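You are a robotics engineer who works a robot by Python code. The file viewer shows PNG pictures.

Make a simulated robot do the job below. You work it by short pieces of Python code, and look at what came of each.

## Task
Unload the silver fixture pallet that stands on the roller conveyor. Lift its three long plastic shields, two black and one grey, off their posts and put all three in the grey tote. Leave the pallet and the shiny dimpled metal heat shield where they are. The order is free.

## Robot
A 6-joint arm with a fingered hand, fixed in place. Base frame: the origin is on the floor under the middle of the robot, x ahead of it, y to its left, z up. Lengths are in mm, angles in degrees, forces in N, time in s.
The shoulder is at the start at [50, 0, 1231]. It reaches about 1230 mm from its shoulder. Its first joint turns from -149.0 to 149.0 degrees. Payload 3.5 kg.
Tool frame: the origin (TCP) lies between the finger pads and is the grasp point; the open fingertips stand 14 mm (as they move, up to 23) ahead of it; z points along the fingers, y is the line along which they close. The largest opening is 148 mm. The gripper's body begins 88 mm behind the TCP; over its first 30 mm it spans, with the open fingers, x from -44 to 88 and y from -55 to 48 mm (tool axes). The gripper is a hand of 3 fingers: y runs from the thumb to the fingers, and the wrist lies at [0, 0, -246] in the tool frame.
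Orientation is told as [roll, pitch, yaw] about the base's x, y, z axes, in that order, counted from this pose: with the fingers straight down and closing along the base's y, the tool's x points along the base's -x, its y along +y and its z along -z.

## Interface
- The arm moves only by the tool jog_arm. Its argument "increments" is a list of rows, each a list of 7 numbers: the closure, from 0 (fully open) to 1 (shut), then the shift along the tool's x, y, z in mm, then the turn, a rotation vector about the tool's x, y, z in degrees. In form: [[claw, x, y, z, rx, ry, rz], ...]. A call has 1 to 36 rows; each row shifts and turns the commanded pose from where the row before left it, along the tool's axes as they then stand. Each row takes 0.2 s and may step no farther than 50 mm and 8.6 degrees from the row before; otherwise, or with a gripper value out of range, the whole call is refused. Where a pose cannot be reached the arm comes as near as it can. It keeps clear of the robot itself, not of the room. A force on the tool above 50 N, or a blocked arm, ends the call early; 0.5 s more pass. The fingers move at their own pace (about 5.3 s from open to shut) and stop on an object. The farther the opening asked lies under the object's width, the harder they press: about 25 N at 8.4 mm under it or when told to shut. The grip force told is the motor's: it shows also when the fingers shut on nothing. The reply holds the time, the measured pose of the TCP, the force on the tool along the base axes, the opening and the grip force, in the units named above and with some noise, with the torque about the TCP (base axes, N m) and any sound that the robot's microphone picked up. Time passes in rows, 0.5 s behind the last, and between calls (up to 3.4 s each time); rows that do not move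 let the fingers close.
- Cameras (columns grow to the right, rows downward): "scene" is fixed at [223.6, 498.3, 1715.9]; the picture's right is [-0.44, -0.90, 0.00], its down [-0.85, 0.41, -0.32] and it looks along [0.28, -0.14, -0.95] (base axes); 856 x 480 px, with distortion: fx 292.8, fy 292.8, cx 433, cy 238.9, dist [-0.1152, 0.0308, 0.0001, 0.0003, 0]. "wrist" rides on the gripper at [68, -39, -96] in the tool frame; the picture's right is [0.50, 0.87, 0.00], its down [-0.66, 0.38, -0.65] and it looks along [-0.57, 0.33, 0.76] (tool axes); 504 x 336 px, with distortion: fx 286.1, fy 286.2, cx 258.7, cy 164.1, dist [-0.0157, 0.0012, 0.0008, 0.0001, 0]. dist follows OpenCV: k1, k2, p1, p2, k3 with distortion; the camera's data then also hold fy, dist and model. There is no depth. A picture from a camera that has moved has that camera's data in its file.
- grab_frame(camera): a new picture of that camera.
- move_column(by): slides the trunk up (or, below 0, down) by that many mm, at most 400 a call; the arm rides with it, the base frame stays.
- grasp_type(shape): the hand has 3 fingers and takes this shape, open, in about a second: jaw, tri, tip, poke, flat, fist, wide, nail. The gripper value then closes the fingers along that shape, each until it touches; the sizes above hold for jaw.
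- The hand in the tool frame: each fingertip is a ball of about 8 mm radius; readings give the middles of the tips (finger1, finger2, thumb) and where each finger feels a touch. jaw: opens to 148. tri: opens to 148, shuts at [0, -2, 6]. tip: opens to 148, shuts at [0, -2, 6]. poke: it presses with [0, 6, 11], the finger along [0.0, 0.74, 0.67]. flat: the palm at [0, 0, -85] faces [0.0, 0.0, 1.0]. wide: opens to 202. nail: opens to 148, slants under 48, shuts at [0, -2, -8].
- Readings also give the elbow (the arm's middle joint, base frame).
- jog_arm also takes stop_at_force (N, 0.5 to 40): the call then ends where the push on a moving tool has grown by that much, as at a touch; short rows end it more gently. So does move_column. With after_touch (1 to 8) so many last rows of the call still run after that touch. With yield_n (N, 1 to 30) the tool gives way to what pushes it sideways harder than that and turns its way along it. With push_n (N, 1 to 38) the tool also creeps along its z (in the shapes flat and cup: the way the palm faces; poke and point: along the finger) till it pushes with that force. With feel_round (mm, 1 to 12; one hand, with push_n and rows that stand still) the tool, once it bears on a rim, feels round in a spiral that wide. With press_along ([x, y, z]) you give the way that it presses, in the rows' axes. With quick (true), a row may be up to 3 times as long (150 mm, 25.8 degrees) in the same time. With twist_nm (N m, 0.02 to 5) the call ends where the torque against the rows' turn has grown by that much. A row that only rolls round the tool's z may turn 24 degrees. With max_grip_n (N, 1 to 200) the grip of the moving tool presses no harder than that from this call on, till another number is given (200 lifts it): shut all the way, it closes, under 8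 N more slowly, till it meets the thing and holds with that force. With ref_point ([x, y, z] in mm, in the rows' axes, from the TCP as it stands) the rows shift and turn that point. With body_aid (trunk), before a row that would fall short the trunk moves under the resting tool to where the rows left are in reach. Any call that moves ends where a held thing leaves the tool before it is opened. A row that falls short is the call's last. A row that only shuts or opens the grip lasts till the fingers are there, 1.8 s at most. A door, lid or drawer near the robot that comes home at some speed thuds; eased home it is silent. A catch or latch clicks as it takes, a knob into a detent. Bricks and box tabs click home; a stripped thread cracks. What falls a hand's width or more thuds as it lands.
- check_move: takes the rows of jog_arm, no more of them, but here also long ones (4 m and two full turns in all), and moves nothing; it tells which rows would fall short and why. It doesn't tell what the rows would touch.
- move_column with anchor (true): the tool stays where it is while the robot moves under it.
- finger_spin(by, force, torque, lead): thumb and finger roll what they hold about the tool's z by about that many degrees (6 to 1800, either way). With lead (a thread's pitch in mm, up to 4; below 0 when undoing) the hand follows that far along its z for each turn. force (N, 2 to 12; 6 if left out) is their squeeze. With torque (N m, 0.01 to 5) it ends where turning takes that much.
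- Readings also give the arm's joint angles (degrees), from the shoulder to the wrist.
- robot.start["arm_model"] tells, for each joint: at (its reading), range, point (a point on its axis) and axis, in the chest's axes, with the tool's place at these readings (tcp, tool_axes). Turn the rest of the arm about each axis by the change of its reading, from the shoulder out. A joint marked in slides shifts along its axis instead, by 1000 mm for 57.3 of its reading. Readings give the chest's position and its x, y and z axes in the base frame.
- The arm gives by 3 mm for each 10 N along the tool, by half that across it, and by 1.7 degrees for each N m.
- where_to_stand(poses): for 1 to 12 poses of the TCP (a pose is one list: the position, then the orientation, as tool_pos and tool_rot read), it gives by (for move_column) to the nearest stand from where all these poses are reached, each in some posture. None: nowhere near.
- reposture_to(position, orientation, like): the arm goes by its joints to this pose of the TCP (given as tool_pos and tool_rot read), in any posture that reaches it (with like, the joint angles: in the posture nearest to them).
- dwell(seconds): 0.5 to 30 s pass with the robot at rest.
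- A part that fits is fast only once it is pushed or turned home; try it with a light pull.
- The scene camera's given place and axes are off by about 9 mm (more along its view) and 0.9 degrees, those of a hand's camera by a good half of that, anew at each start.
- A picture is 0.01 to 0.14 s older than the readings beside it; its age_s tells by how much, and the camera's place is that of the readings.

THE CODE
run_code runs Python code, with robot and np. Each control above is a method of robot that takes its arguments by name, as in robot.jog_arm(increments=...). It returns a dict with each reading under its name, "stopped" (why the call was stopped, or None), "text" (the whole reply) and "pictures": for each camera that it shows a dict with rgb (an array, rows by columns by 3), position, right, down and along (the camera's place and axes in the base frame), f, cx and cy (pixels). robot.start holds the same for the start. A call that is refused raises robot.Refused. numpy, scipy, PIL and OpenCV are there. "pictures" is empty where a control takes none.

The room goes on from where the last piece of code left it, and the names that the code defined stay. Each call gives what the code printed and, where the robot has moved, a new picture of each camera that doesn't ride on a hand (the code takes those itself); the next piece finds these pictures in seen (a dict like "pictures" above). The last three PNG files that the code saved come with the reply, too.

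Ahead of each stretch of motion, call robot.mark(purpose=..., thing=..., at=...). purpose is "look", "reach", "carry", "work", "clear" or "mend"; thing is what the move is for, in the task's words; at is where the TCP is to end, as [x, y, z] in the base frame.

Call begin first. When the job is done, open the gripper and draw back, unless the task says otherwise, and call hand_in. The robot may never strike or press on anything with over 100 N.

Request:
begin()

```text
The code runs in /workdir/runs/start0.
time_s: 0.0
tool_pos: [881.8, -65.8, 985.3]
tool_rot: [-0.1, 0.1, 0.0]
wrist_force: [-0.2, 0.3, 0.1]
ft_torque: [0.02, 0.01, -0.01]
opening: 147.8
gripper_force: 0.0
shape: jaw
fingertips: [[70.5, 40.9, 5.9], [-70.7, 41.3, 6.5], [-0.1, -82.3, 6.1]]
joint angles: [4.5, 0.0, 9.3, 13.2, 0.0, -90.0, -94.5]
elbow: [784.1, -58.1, 1232.3]
trunk travel left (down, up): [-746.0, 224.0]
chest position: [-0.4, -0.4, 1230.9]
chest axes: [[1.0, 0.0, 0.0], [0.0, 1.0, 0.0], [0.0, 0.0, 1.0]]
at 0 s; pictures: scene
```

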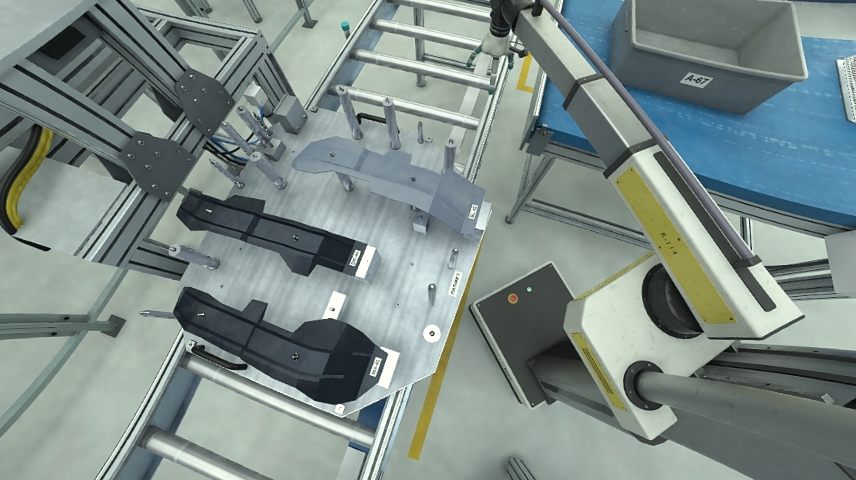

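```python
from PIL import Image
import cv2, json
s=robot.start
for k,v in s.items():
    if k not in('pictures','text'): print(k,v)
p=s['pictures']['scene']
print({k:v for k,v in p.items() if k!='rgb'})
sc=robot.grab_frame(camera='scene')['pictures']['scene']
w=robot.grab_frame(camera='wrist')['pictures']['wrist']
print({k:v for k,v in w.items() if k!='rgb'})
Image.fromarray(w['rgb']).resize((1008,672),Image.LANCZOS).save('w.png')
Image.fromarray(sc['rgb']).crop((130,60,530,440)).resize((1600,1520),Image.LANCZOS).save('a.png')
Image.fromarray(sc['rgb']).crop((456,0,856,260)).resize((1600,1040),Image.LANCZOS).save('b.png')
```

```text
stopped None
time_s 0.0
tool_pos [881.8, -65.8, 985.3]
tool_rot [-0.1, 0.1, 0.0]
wrist_force [-0.2, 0.3, 0.1]
ft_torque [0.02, 0.01, -0.01]
opening 147.8
gripper_force 0.0
shape jaw
fingertips [[70.5, 40.9, 5.9], [-70.7, 41.3, 6.5], [-0.1, -82.3, 6.1]]
joint angles [4.5, 0.0, 9.3, 13.2, 0.0, -90.0, -94.5]
elbow [784.1, -58.1, 1232.3]
trunk travel left (down, up) [-746.0, 224.0]
chest position [-0.4, -0.4, 1230.9]
chest axes [[1.0, 0.0, 0.0], [0.0, 1.0, 0.0], [0.0, 0.0, 1.0]]
arm_model {'at': [4.45, 0.0, 9.33, 13.22, -0.01, -90.0, -94.45], 'range': [[-147.0, 147.0], [0.0, 0.0], [0.0, 16.0], [0.0, 16.0], [-164.0, 164.0], [-115.0, 115.0], [-172.0, 172.0]], 'point': [[50.0, 0.0, -109.9], [50.0, 0.0, 0.1], [531.4, -37.5, 0.1], [781.4, -57.0, 0.1], [781.4, -57.0, 0.1], [881.1, -64.8, 0.1], [881.1, -64.8, -64.9]], 'axis': [[0.0, 0.0, -1.0], [0.0, 0.0, 0.0], [0.997, -0.0776, 0.0], [0.997, -0.0776, 0.0], [0.997, -0.0776, 0.0], [-0.0776, -0.997, 0.0001], [0.0, -0.0001, -1.0]], 'slides': [False, False, True, True, False, False, False], 'tcp': [881.1, -64.8, -245.6], 'tool_axes': [[-1.0, 0.0, 0.0], [0.0, 1.0, -0.0001], [0.0, -0.0001, -1.0]]}
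{'position': array([ 223.6,  498.3, 1715.9]), 'right': array([-0.436, -0.9  ,  0.   ]), 'down': array([-0.8542,  0.4138, -0.315 ]), 'along': array([ 0.2834, -0.1373, -0.9491]), 'f': 292.8, 'cx': 433.0, 'cy': 238.9, 'fy': 292.8, 'dist': array([-1.152e-01,  3.080e-02,  1.000e-04,  3.000e-04,  0.000e+00]), 'model': 'radial', 'age_s': 0.042}
{'position': array([ 812.6, -101.5, 1081.8]), 'right': array([-5.005e-01,  8.657e-01, -1.000e-04]), 'down': array([0.6548, 0.3787, 0.6541]), 'along': array([ 0.5663,  0.3273, -0.7564]), 'f': 286.1, 'cx': 258.7, 'cy': 164.1, 'fy': 286.2, 'dist': array([-0.0157,  0.0012,  0.0008,  0.0001,  0.    ]), 'model': 'radial', 'age_s': 0.026}
at 0 s; pictures: w.png, a.png, b.png
```

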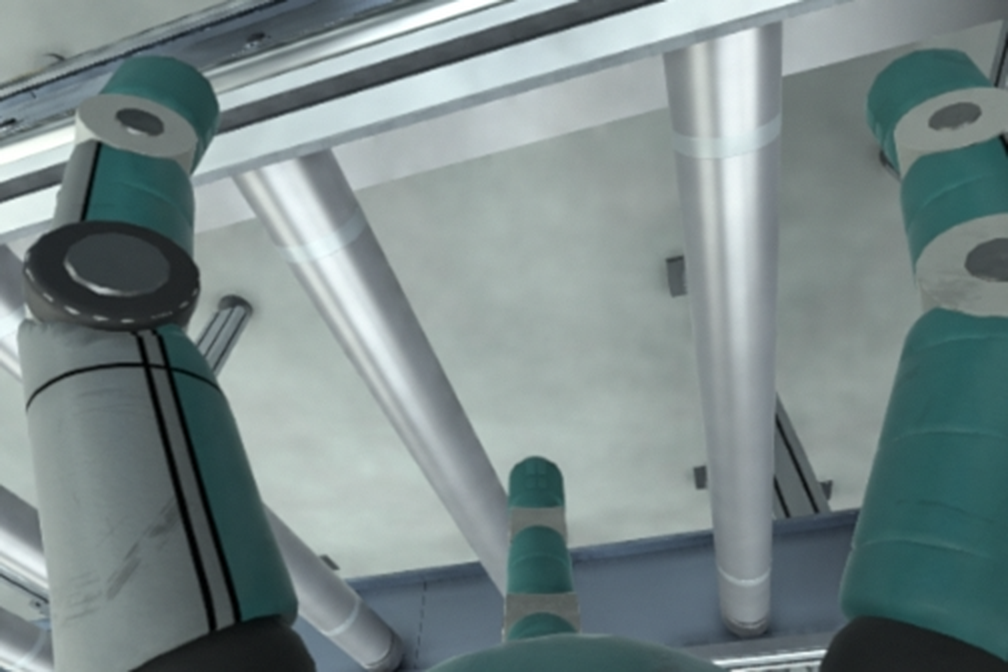

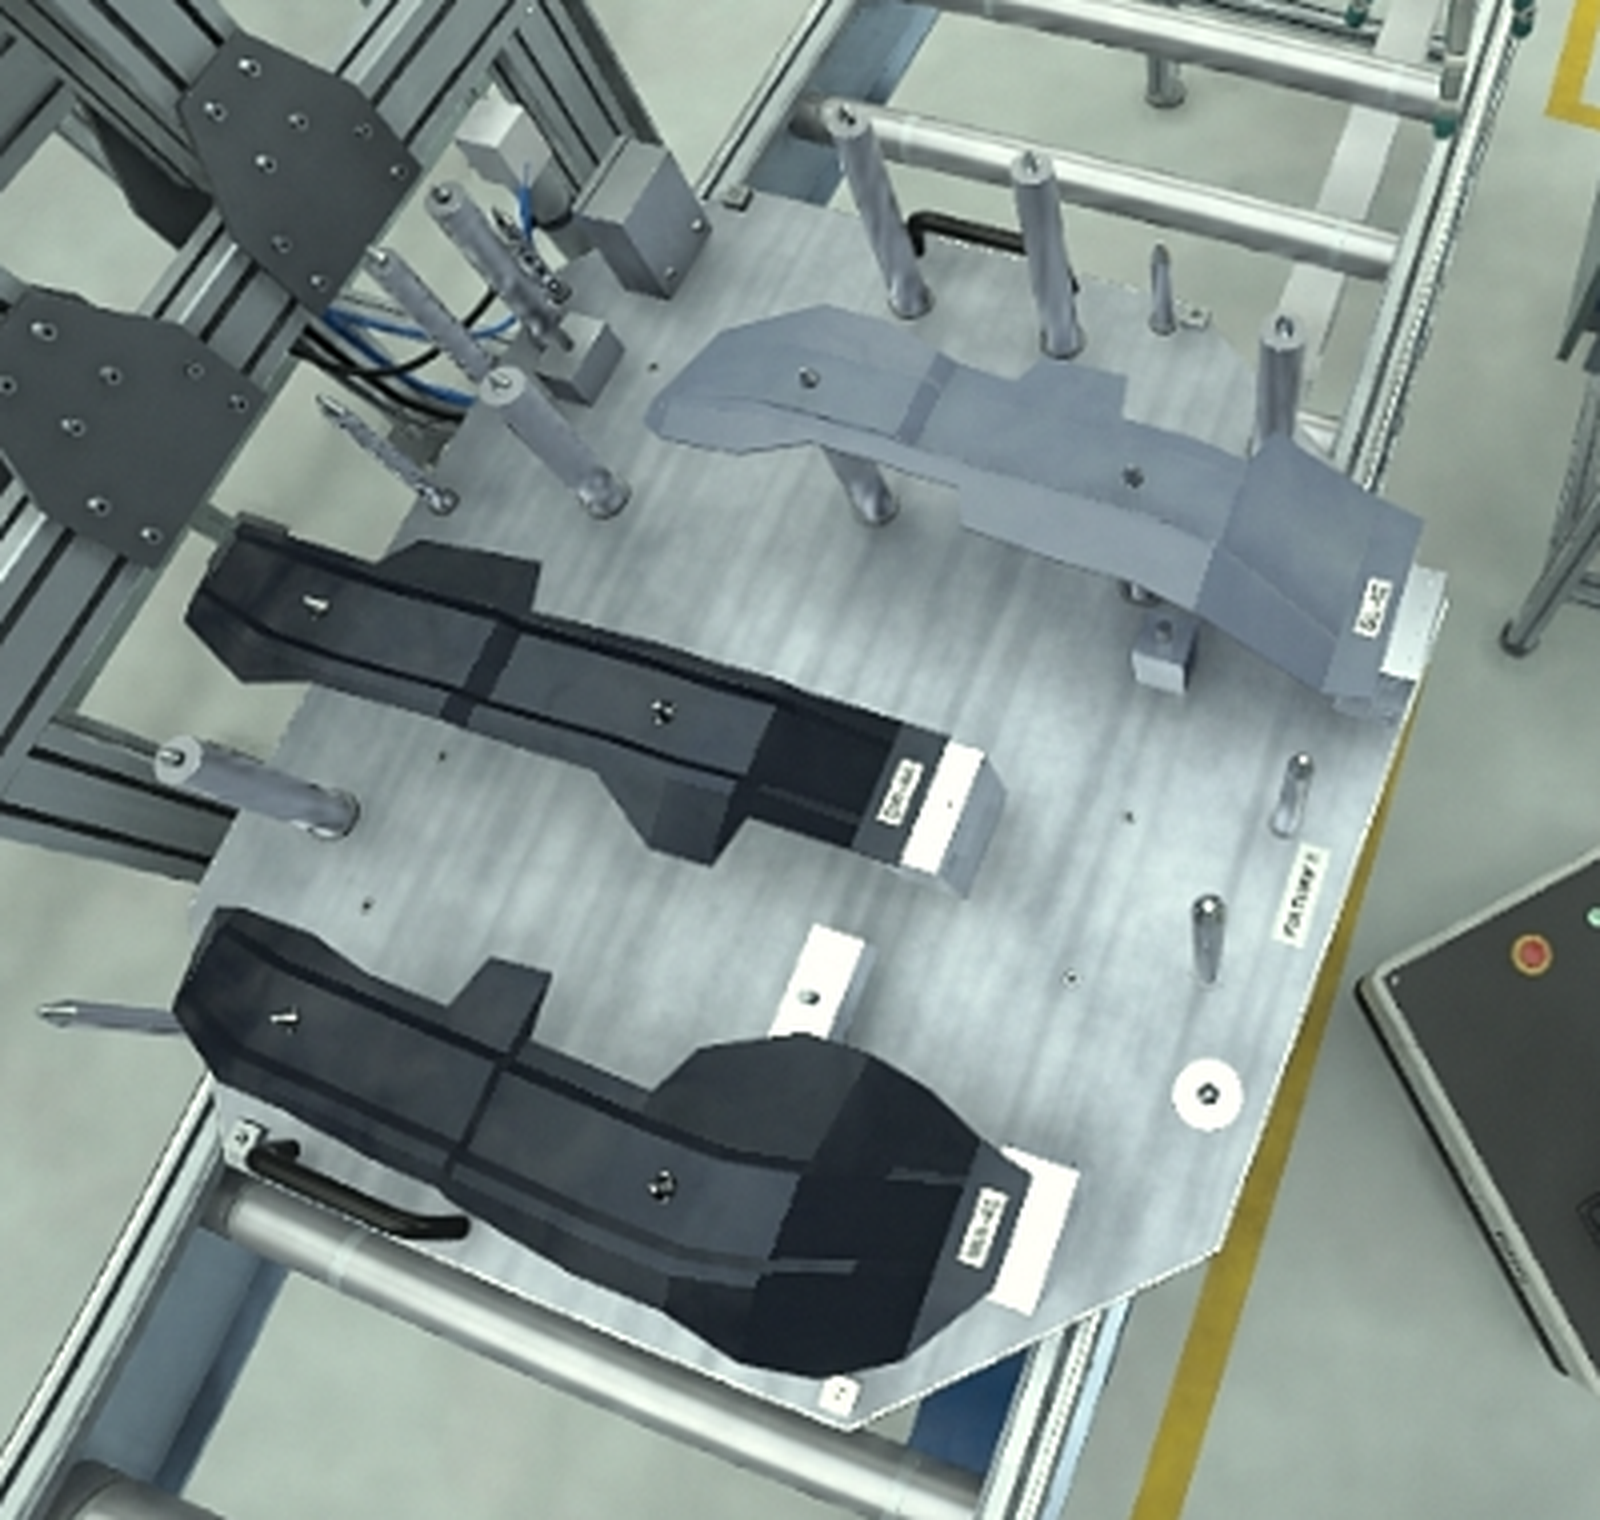

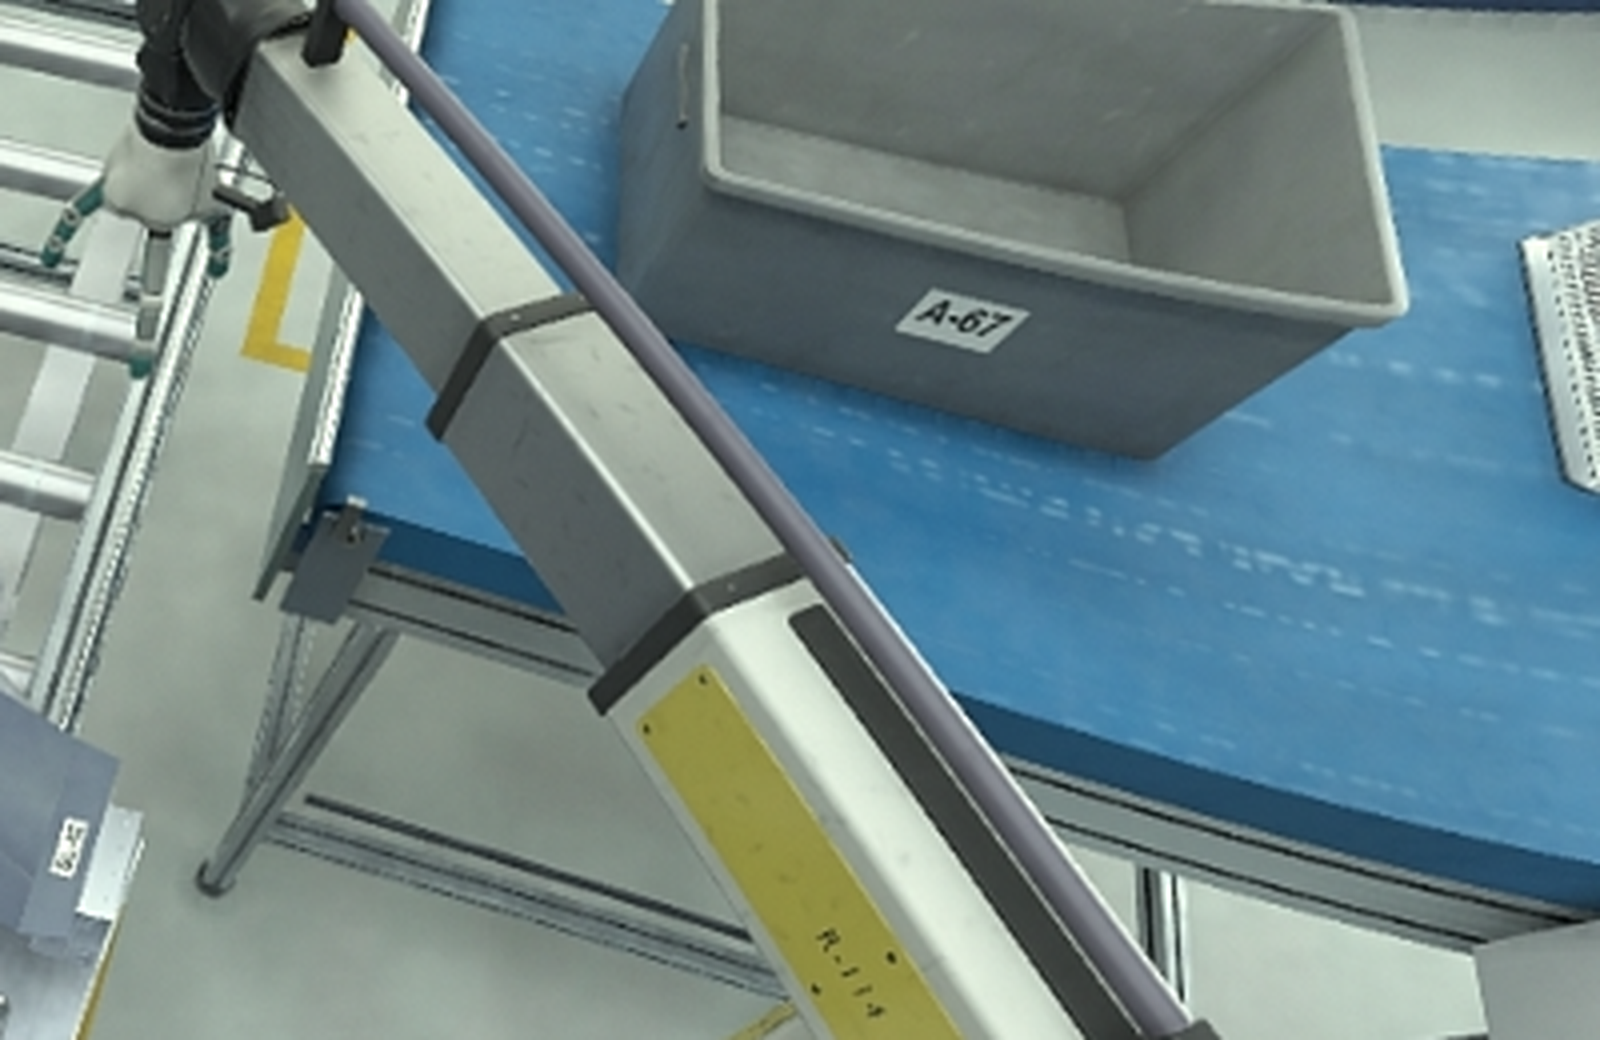

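```python
from scipy.spatial.transform import Rotation as Rot
def Kd(c): return np.array([[c['f'],0,c['cx']],[0,c['fy'],c['cy']],[0,0,1.]]), np.array(c['dist'],float)
def Rc(c): return np.array([c['right'],c['down'],c['along']],float)
def ray(c,uv):
    K,d=Kd(c)
    n=cv2.undistortPointsIter(np.array(uv,float).reshape(1,1,2),K,d,None,None,(3,100,1e-9)).ravel()
    r=Rc(c).T@np.array([n[0],n[1],1.]); return r/np.linalg.norm(r)
def atz(c,uv,z):
    r=ray(c,uv); o=np.array(c['position']); return o+r*(z-o[2])/r[2]
def proj(c,P):
    P=np.array(P,float).reshape(-1,3); K,d=Kd(c)
    q=(P-c['position'])@Rc(c).T
    x=q[:,0]/q[:,2];y=q[:,1]/q[:,2];r2=x*x+y*y
    k=1+d[0]*r2+d[1]*r2*r2+d[4]*r2**3
    xd=x*k+2*d[2]*x*y+d[3]*(r2+2*x*x); yd=y*k+d[2]*(r2+2*y*y)+2*d[3]*x*y
    u=np.c_[K[0,0]*xd+K[0,2],K[1,1]*yd+K[1,2]]
    u[q[:,2]<=1]=-1e4
    return u
def tri(obs):
    A=np.zeros((3,3));b=np.zeros(3)
    for c,uv in obs:
        r=ray(c,uv);M=np.eye(3)-np.outer(r,r);A+=M;b+=M@c['position']
    P=np.linalg.solve(A,b)
    return P,[np.round(proj(c,P)[0]-uv,1) for c,uv in obs]
def avg(cam,n=6):
    fr=[robot.grab_frame(camera=cam)['pictures'][cam] for _ in range(n)]
    c=dict(fr[-1]); c['rgb']=np.mean([f['rgb'].astype(float) for f in fr],0).round().astype(np.uint8)
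    for k in('position','right','down','along'): c[k]=np.mean([f[k] for f in fr],0)
    return c
def ortho(c,z,xr,yr,s=1.0,grid=100):
    xs=np.arange(xr[1],xr[0],-1/s); ys=np.arange(yr[1],yr[0],-1/s)
    X,Y=np.meshgrid(xs,ys,indexing='ij')
    u=proj(c,np.c_[X.ravel(),Y.ravel(),np.full(X.size,z)]).reshape(X.shape+(2,)).astype(np.float32)
    im=cv2.remap(c['rgb'],u[...,0],u[...,1],cv2.INTER_CUBIC)
    if grid:
      ov=im.copy()
      for x in range(int(np.ceil(xr[0]/grid))*grid,int(xr[1]),grid):
        r=int((xr[1]-x)*s); cv2.line(ov,(0,r),(im.shape[1],r),(255,0,0),1); cv2.putText(im,f'x{x}',(2,r-2),0,0.5,(255,255,0),1);cv2.putText(ov,f'x{x}',(2,r-2),0,0.5,(255,255,0),1)
      for y in range(int(np.ceil(yr[0]/grid))*grid,int(yr[1]),grid):
        r=int((yr[1]-y)*s); cv2.line(ov,(r,0),(r,im.shape[0]),(255,0,0),1); cv2.putText(im,f'y{y}',(r+2,14),0,0.5,(255,255,0),1);cv2.putText(ov,f'y{y}',(r+2,14),0,0.5,(255,255,0),1)
      im=cv2.addWeighted(im,0.6,ov,0.4,0)
    return im
def save(im,n): Image.fromarray(im).save(n)
def crop(c,box,k,n,gamma=1.0,ticks=True):
    im=c['rgb'][box[1]:box[3],box[0]:box[2]]
    im=(255*(im/255.)**gamma).astype(np.uint8)
    im=cv2.resize(im,None,fx=k,fy=k,interpolation=cv2.INTER_CUBIC)
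    if ticks:
        st=20 if k>=3 else 50
        for u in range((box[0]//st+1)*st,box[2],st):
            x=int((u-box[0]+.5)*k); cv2.line(im,(x,0),(x,8),(255,0,0),1); cv2.putText(im,str(u),(x-12,20),0,0.4,(255,0,0),1)
        for v in range((box[1]//st+1)*st,box[3],st):
            y=int((v-box[1]+.5)*k); cv2.line(im,(0,y),(8,y),(255,0,0),1); cv2.putText(im,str(v),(10,y+4),0,0.4,(255,0,0),1)
    save(im,n)
S0=avg('scene',8); W0=avg('wrist',4)
save(ortho(S0,850,(-500,1200),(-1000,1400),0.65),'o.png')
crop(S0,(0,0,856,480),2,'full.png')
for rows in ([[0,0,0,-50,0,0,0]],[[0,0,0,-200,0,0,0]],[[0,0,0,100,0,0,0]],[[0,500,0,0,0,0,0]]):
    print(robot.check_move(increments=rows)['text'])
```

```text
would fall short: row 1 (row 1: the arm can't take that pose from this posture; short by 51.0 mm and 0.0 degrees; the last pose is in reach with the trunk moved by 50.0 mm; with body_aid the robot looks for a place from which the rows are in reach)
fingertips at the last pose, as now bent (base frame): [[810.0, -24.0, 1029.0], [952.0, -24.0, 1029.0], [881.0, -147.0, 1029.0]]
would fall short: row 1 (row 1: the arm can't take that pose from this posture; short by 201.0 mm and 0.0 degrees; the last pose is in reach with the trunk moved by 200.0 mm; with body_aid the robot looks for a place from which the rows are in reach)
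fingertips at the last pose, as now bent (base frame): [[810.0, -24.0, 1179.0], [952.0, -24.0, 1179.0], [881.0, -147.0, 1179.0]]
would fall short: row 1 (row 1: the arm can't take that pose from this posture; short by 99.0 mm and 0.0 degrees; the last pose is in reach with the trunk moved by -100.0 mm; with body_aid the robot looks for a place from which the rows are in reach)
fingertips at the last pose, as now bent (base frame): [[810.0, -24.0, 879.0], [952.0, -24.0, 879.0], [881.0, -147.0, 879.0]]
would fall short: row 1 (row 1: joint 2, 3 at its end (1 is at the shoulder); short by 111.0 mm and 0.0 degrees; no clear posture reaches the last pose from here; with body_aid the robot looks for a place from which the rows are in reach)
fingertips at the last pose, as now bent (base frame): [[310.0, -24.0, 979.0], [452.0, -24.0, 979.0], [381.0, -147.0, 979.0]]
at 0 s; pictures: scene, o.png, full.png
```

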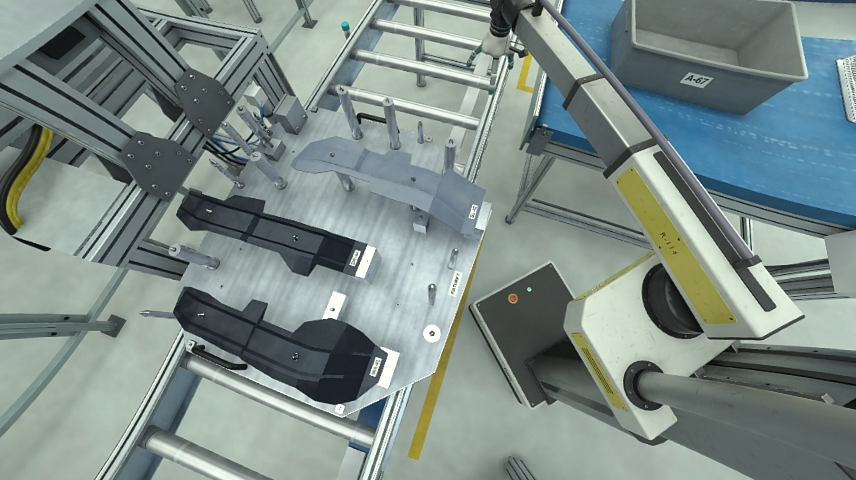

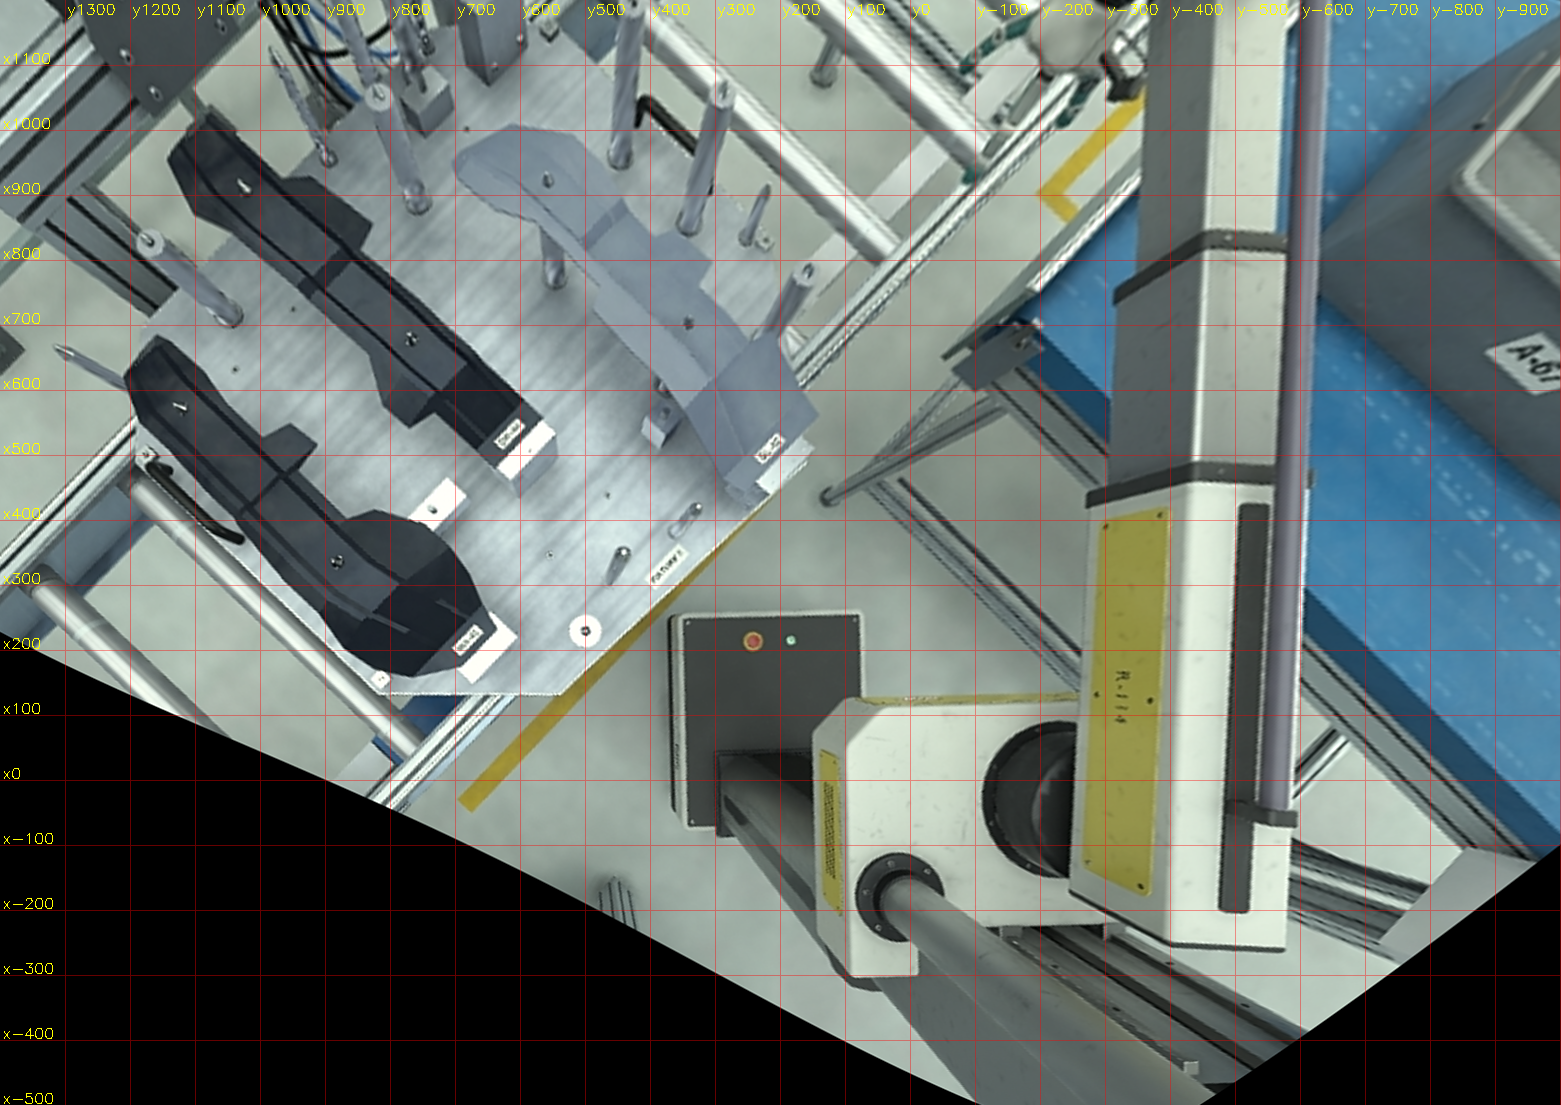

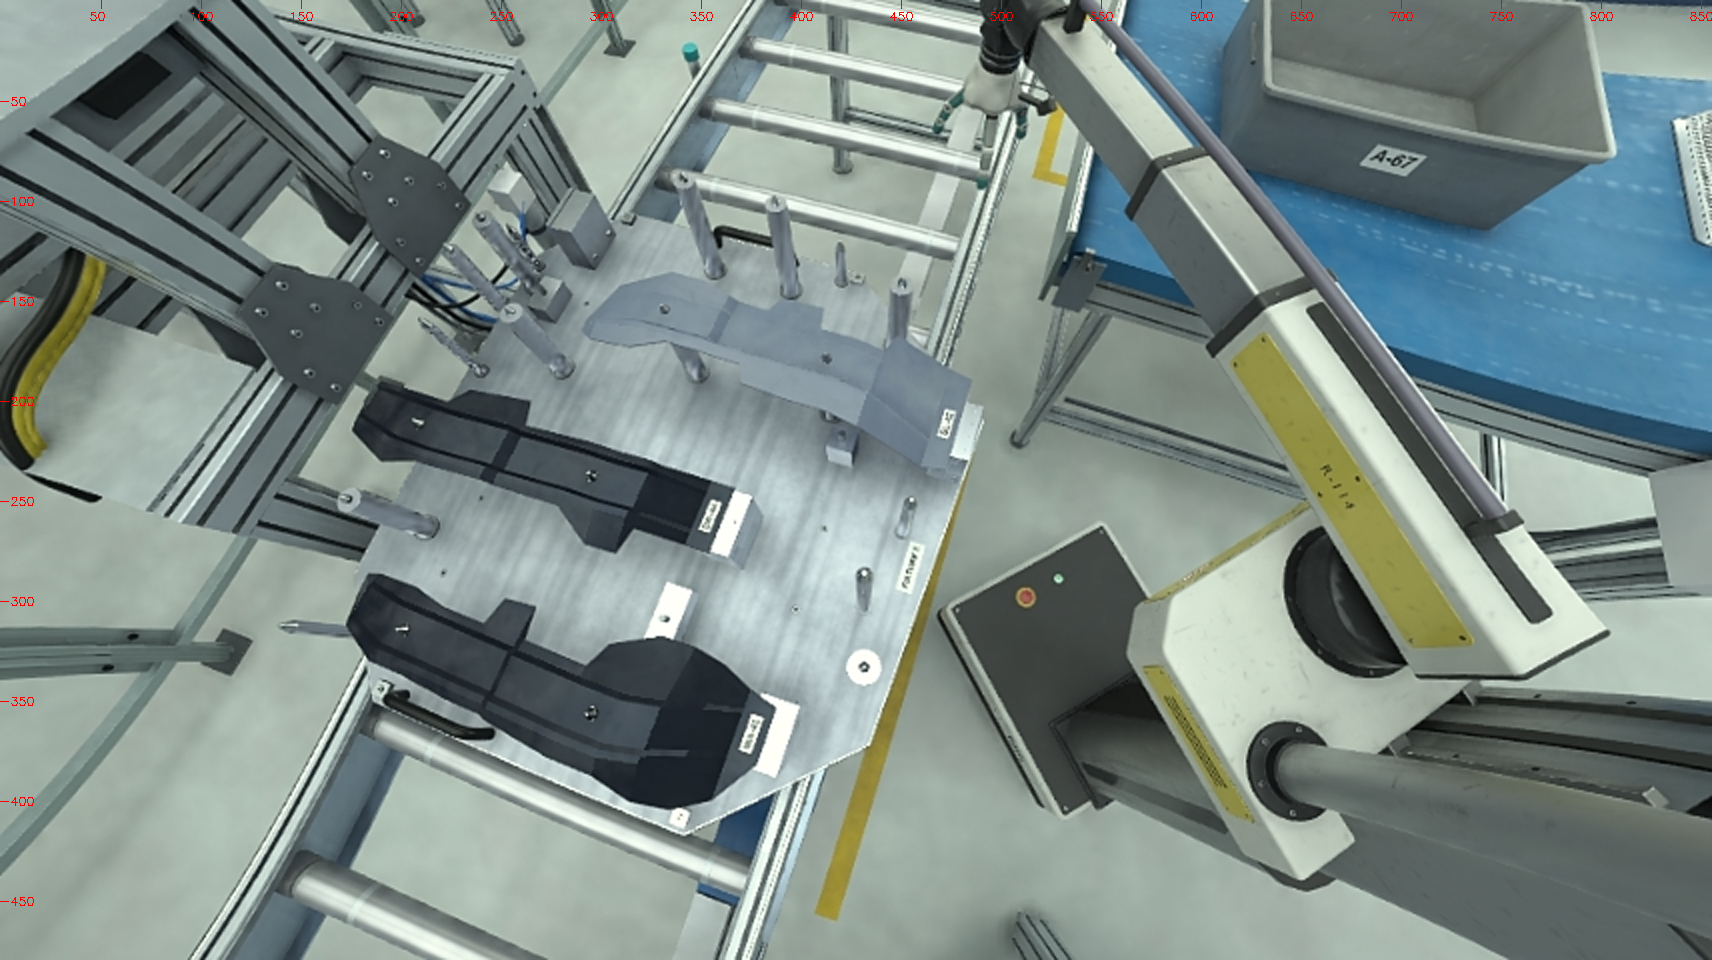

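```python
def line(c,a,b,z):
    A=atz(c,a,z);B=atz(c,b,z); return A[:2],B[:2]
for z in (700,750,800,850,900):
    out=[]
    n=np.array([np.cos(np.radians(-45)),np.sin(np.radians(-45))])
    for c,a,b in [(W0,(361,17),(372,305)),(W0,(143,83),(235,250)),(S0,(345,91),(478,124)),(S0,(355,54),(485,83)),(S0,(375,23),(480,45)),(S0,(150,437),(245,479)),(S0,(190,364),(372,440))]:
        A,B=line(c,a,b,z); d=B-A
        out.append((round(A@n),round(B@n),round(np.degrees(np.arctan2(d[1],d[0]))%180,1)))
    print(z,out)
save(np.hstack([ortho(S0,780,(600,1500),(-300,600),0.8),ortho(W0,780,(600,1500),(-300,600),0.8)]),'o.png')
crop(S0,(590,0,856,150),6,'t.png',0.8)
```

```text
700 [(549, 541, np.float64(45.5)), (851, 856, np.float64(44.3)), (670, 680, np.float64(45.9)), (909, 923, np.float64(46.3)), (1159, 1169, np.float64(46.1)), (-825, -813, np.float64(47.0)), (-584, -563, np.float64(46.8))]
750 [(562, 555, np.float64(45.5)), (824, 829, np.float64(44.3)), (627, 637, np.float64(45.9)), (854, 868, np.float64(46.3)), (1092, 1102, np.float64(46.1)), (-794, -782, np.float64(47.0)), (-565, -545, np.float64(46.8))]
800 [(574, 569, np.float64(45.5)), (798, 801, np.float64(44.3)), (585, 594, np.float64(45.9)), (800, 813, np.float64(46.3)), (1026, 1035, np.float64(46.1)), (-763, -752, np.float64(47.0)), (-546, -527, np.float64(46.8))]
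850 [(587, 583, np.float64(45.5)), (771, 774, np.float64(44.3)), (542, 551, np.float64(45.9)), (746, 758, np.float64(46.3)), (959, 968, np.float64(46.1)), (-732, -722, np.float64(47.0)), (-526, -508, np.float64(46.8))]
900 [(600, 596, np.float64(45.5)), (744, 746, np.float64(44.3)), (499, 508, np.float64(45.9)), (692, 703, np.float64(46.3)), (892, 901, np.float64(46.1)), (-701, -691, np.float64(47.0)), (-507, -490, np.float64(46.8))]
at 0 s; pictures: o.png, t.png
```

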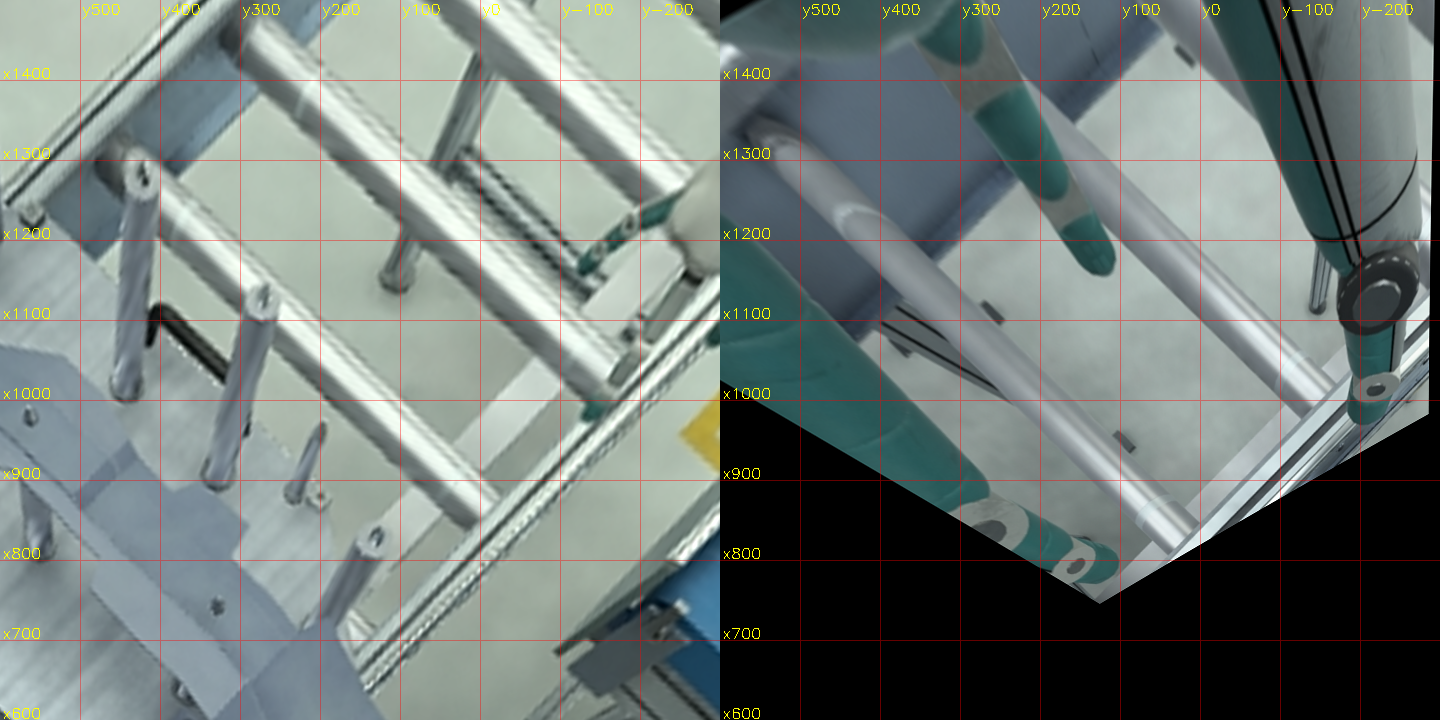

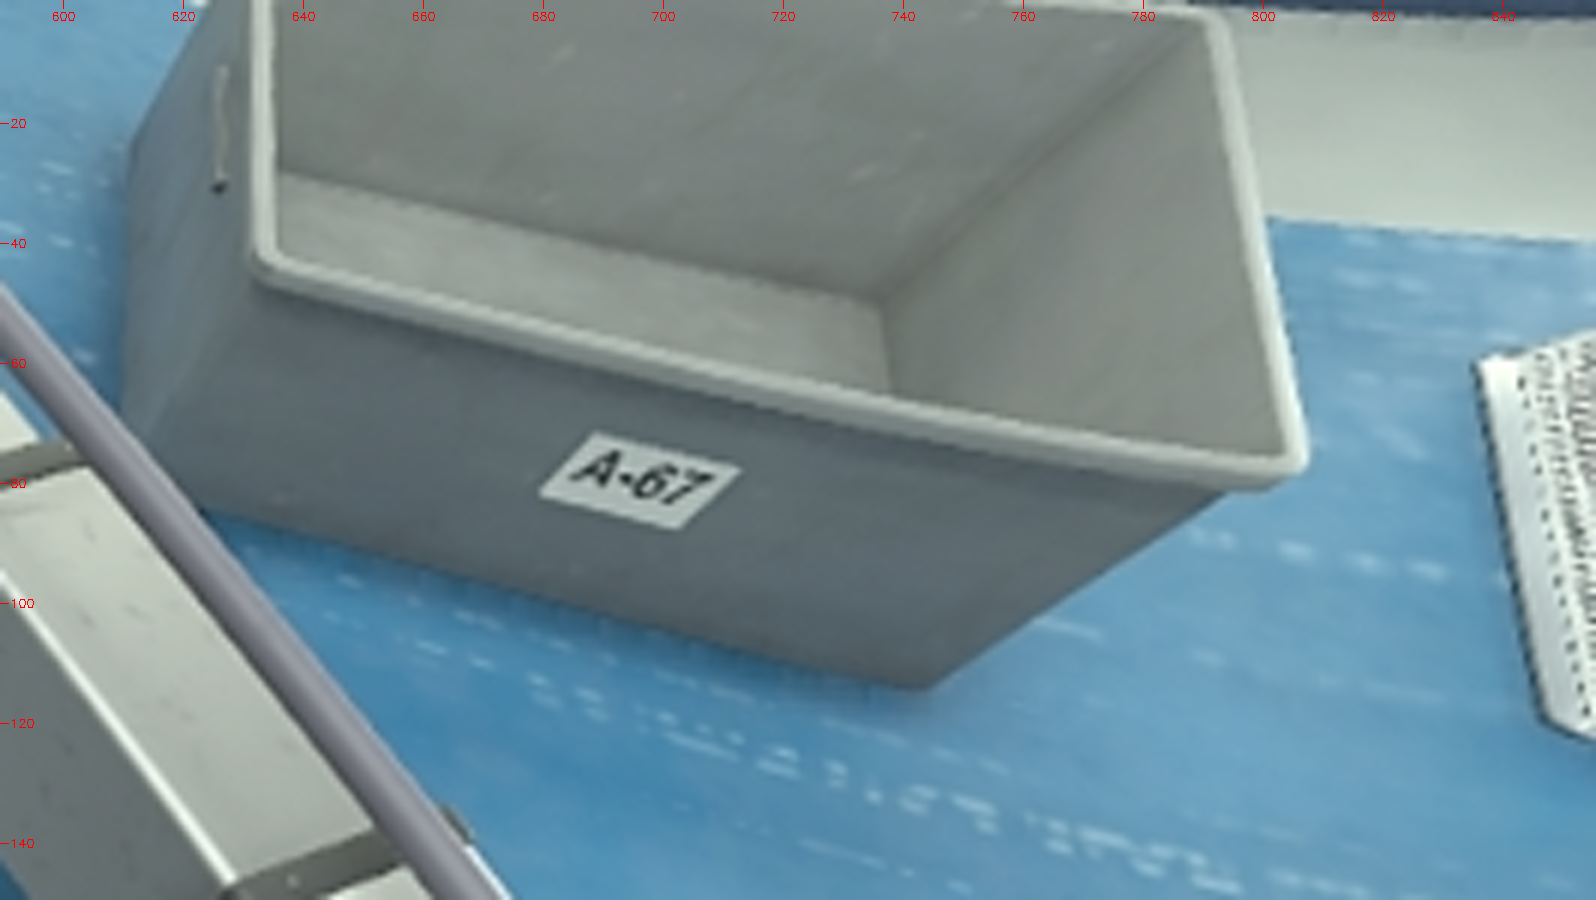

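```python
def vert(c,base,top,z0):
    B=atz(c,base,z0); zs=np.arange(z0-900,z0+850,1.0)
    u=proj(c,np.c_[np.full(len(zs),B[0]),np.full(len(zs),B[1]),zs]); e=np.linalg.norm(u-top,axis=1); i=e.argmin()
    return B.round(),zs[i],e[i].round(1)
for nm,b,t in [('tall1',(357,135),(341.5,90)),('tall2',(395,145),(388,102)),('tall3',(280,183),(255.5,156)),('tall4',(213,263),(174,250)),('grey far',(348.5,186),(332,154)),('grey near',(415,206),(413,179)),('pin',(420,141),(420,121)),('pin2',(240,185),(210,159))]:
    print(nm,vert(S0,b,t,860))
# belt leg
print('leg',vert(S0,(508,220),(548,155),0))
for z in (650,700,750,800):
    print(z,'tote bottom',[atz(S0,u,z)[:2].round() for u in [(744,114),(610,80),(611,25),(737,50)]])
for z in (900,950,1000,1050,1100):
    print(z,'tote rim',[atz(S0,u,z)[:2].round() for u in [(806,77),(632,44),(792,1)]])
crop(S0,(280,110,500,250),7,'g.png',1.2)
crop(S0,(165,175,395,295),7,'m.png',0.55)
crop(S0,(165,275,405,420),6,'n.png',0.55)
```

```text
tall1 (array([951., 449., 860.]), np.float64(1068.0), np.float64(1.0))
tall2 (array([849., 343., 860.]), np.float64(1063.0), np.float64(1.3))
tall3 (array([888., 757., 860.]), np.float64(1018.0), np.float64(1.2))
tall4 (array([ 713., 1042.,  860.]), np.float64(1014.0), np.float64(0.6))
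grey far (array([768., 547., 860.]), np.float64(1041.0), np.float64(1.0))
grey near (array([604., 378., 860.]), np.float64(1030.0), np.float64(1.7))
pin (array([826., 258., 860.]), np.float64(963.0), np.float64(1.3))
pin2 (array([949., 892., 860.]), np.float64(1016.0), np.float64(1.3))
leg (array([ 642., -234.,    0.]), np.float64(710.0), np.float64(1.0))
650 tote bottom [array([  455., -1373.]), array([ 918., -843.]), array([ 1260., -1138.]), array([  806., -1692.])]
700 tote bottom [array([  444., -1286.]), array([ 885., -780.]), array([ 1212., -1061.]), array([  779., -1589.])]
750 tote bottom [array([  433., -1198.]), array([ 853., -717.]), array([1163., -984.]), array([  751., -1486.])]
800 tote bottom [array([  422., -1110.]), array([ 820., -654.]), array([1114., -907.]), array([  724., -1384.])]
900 tote rim [array([  431., -1298.]), array([ 885., -762.]), array([  785., -1602.])]
950 tote rim [array([  418., -1188.]), array([ 844., -685.]), array([  750., -1473.])]
1000 tote rim [array([  405., -1078.]), array([ 803., -607.]), array([  716., -1345.])]
1050 tote rim [array([ 393., -967.]), array([ 763., -530.]), array([  682., -1216.])]
1100 tote rim [array([ 380., -857.]), array([ 722., -453.]), array([  647., -1087.])]
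at 0 s; pictures: g.png, m.png, n.png
```

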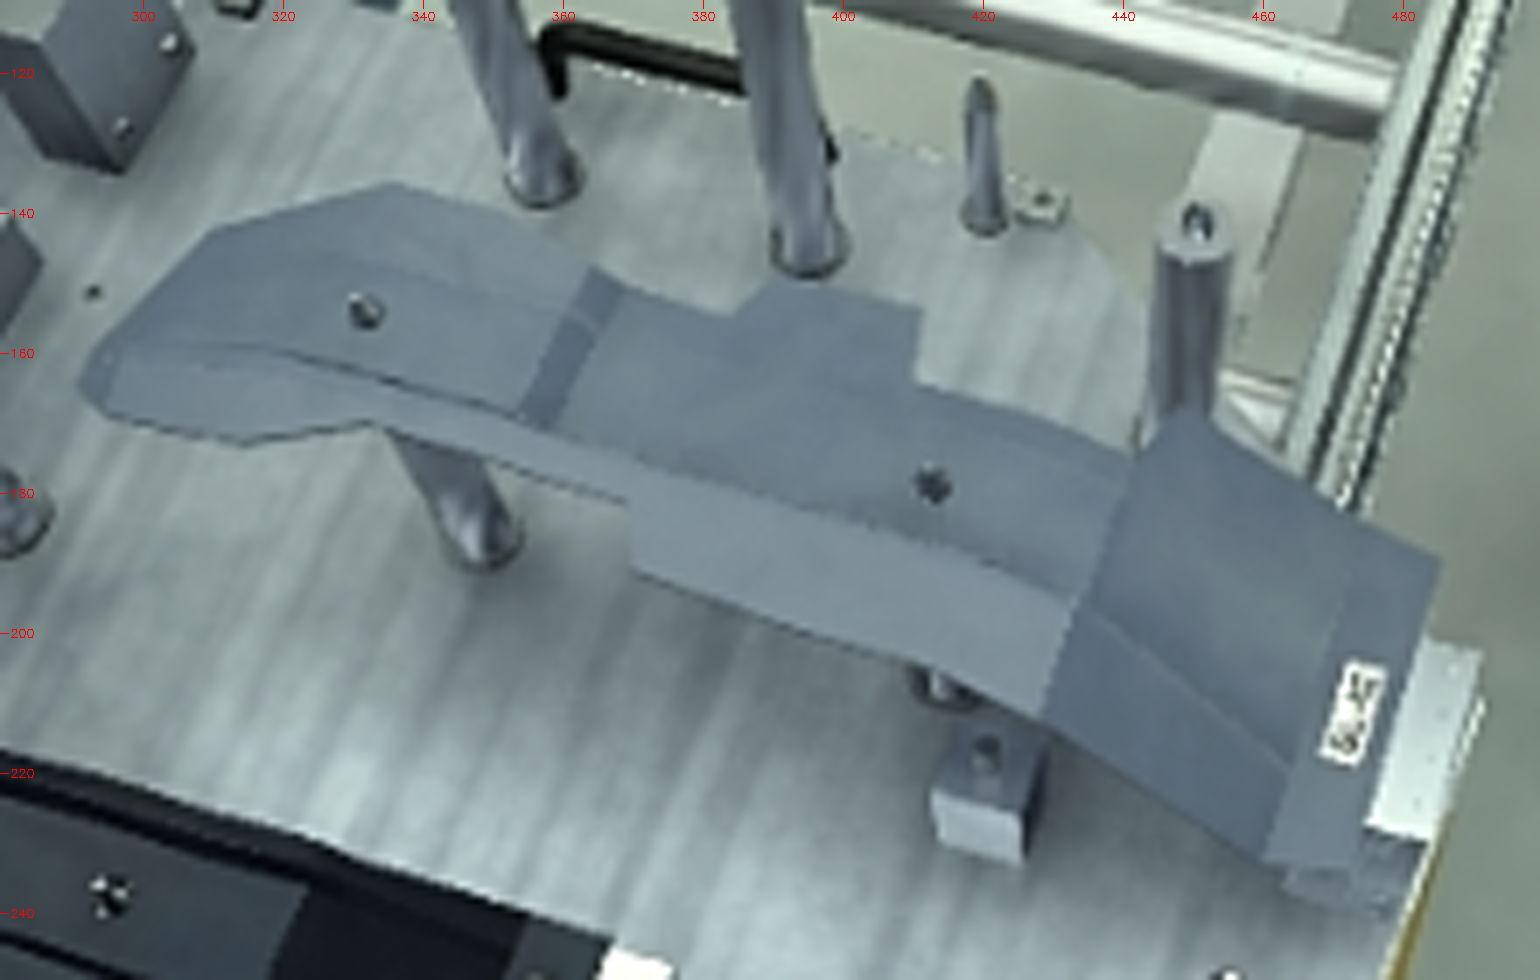

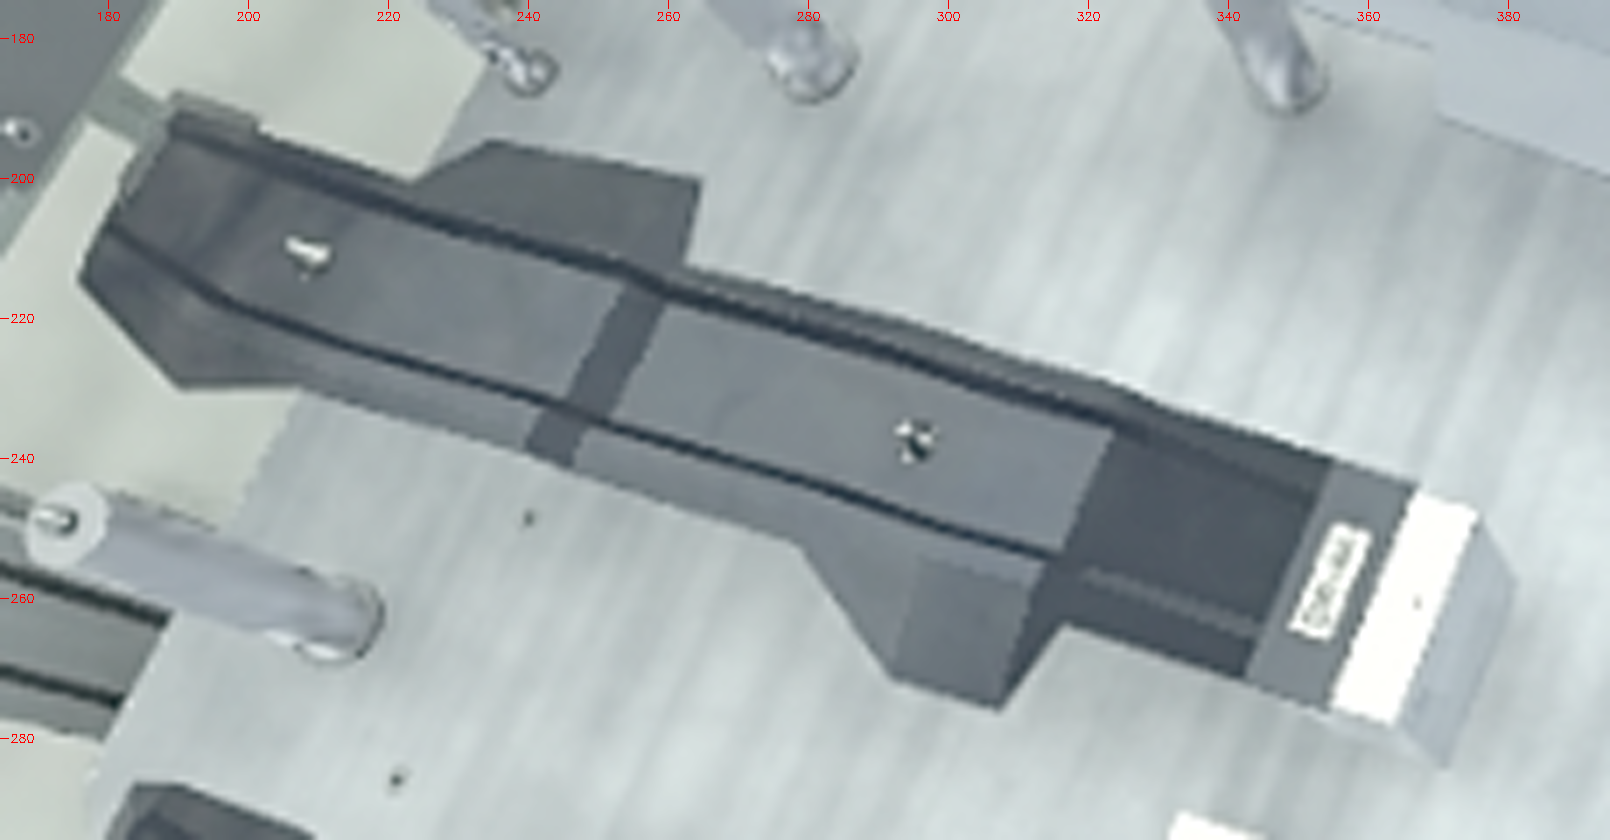

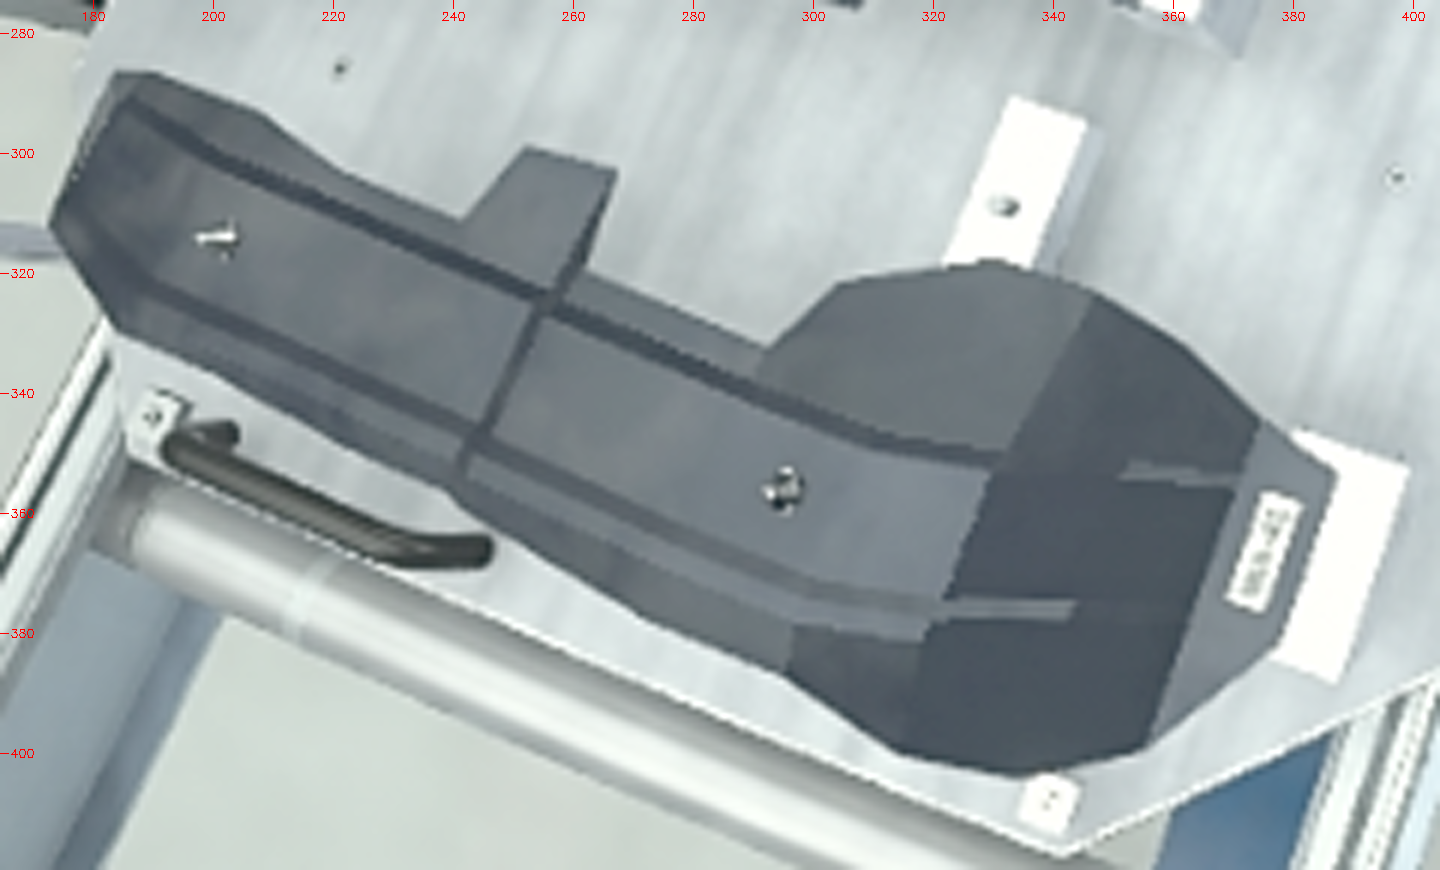

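```python
PA=np.radians(46.0)
eA=np.array([np.cos(PA),np.sin(PA),0]); eB=np.array([-np.sin(PA),np.cos(PA),0]); eZ=np.array([0,0,1.])
def AB(P): P=np.array(P,float); return np.array([P@eA,P@eB,P[2]])
def XY(a,b,z): return a*eA+b*eB+z*eZ
def orthoAB(c,z,ar,br,s=1.0,grid=50,gamma=0.7):
    # columns: a decreasing to the right ; rows: b increasing downward
    As=np.arange(ar[1],ar[0],-1/s); Bs=np.arange(br[0],br[1],1/s)
    B,A=np.meshgrid(Bs,As,indexing='ij')
    P=A.reshape(-1,1)*eA+B.reshape(-1,1)*eB+z*eZ
    u=proj(c,P).reshape(A.shape+(2,)).astype(np.float32)
    im=cv2.remap(c['rgb'],u[...,0],u[...,1],cv2.INTER_CUBIC)
    im=(255*(im/255.)**gamma).astype(np.uint8)
    if grid:
      ov=im.copy()
      for b in range(int(np.ceil(br[0]/grid))*grid,int(br[1]),grid):
        r=int((b-br[0])*s); cv2.line(ov,(0,r),(im.shape[1],r),(255,0,0),1)
        for q in(im,ov): cv2.putText(q,f'b{b}',(2,r-2),0,0.45,(200,0,0),1)
      for a in range(int(np.ceil(ar[0]/grid))*grid,int(ar[1]),grid):
        r=int((ar[1]-a)*s); cv2.line(ov,(r,0),(r,im.shape[0]),(255,0,0),1)
        for q in(im,ov): cv2.putText(q,f'a{a}',(r+2,14),0,0.45,(200,0,0),1)
      im=cv2.addWeighted(im,0.7,ov,0.3,0)
    return im
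save(orthoAB(S0,1030,(400,1400),(-450,550),1.5),'o.png')
```

```text
at 0 s; pictures: o.png
```

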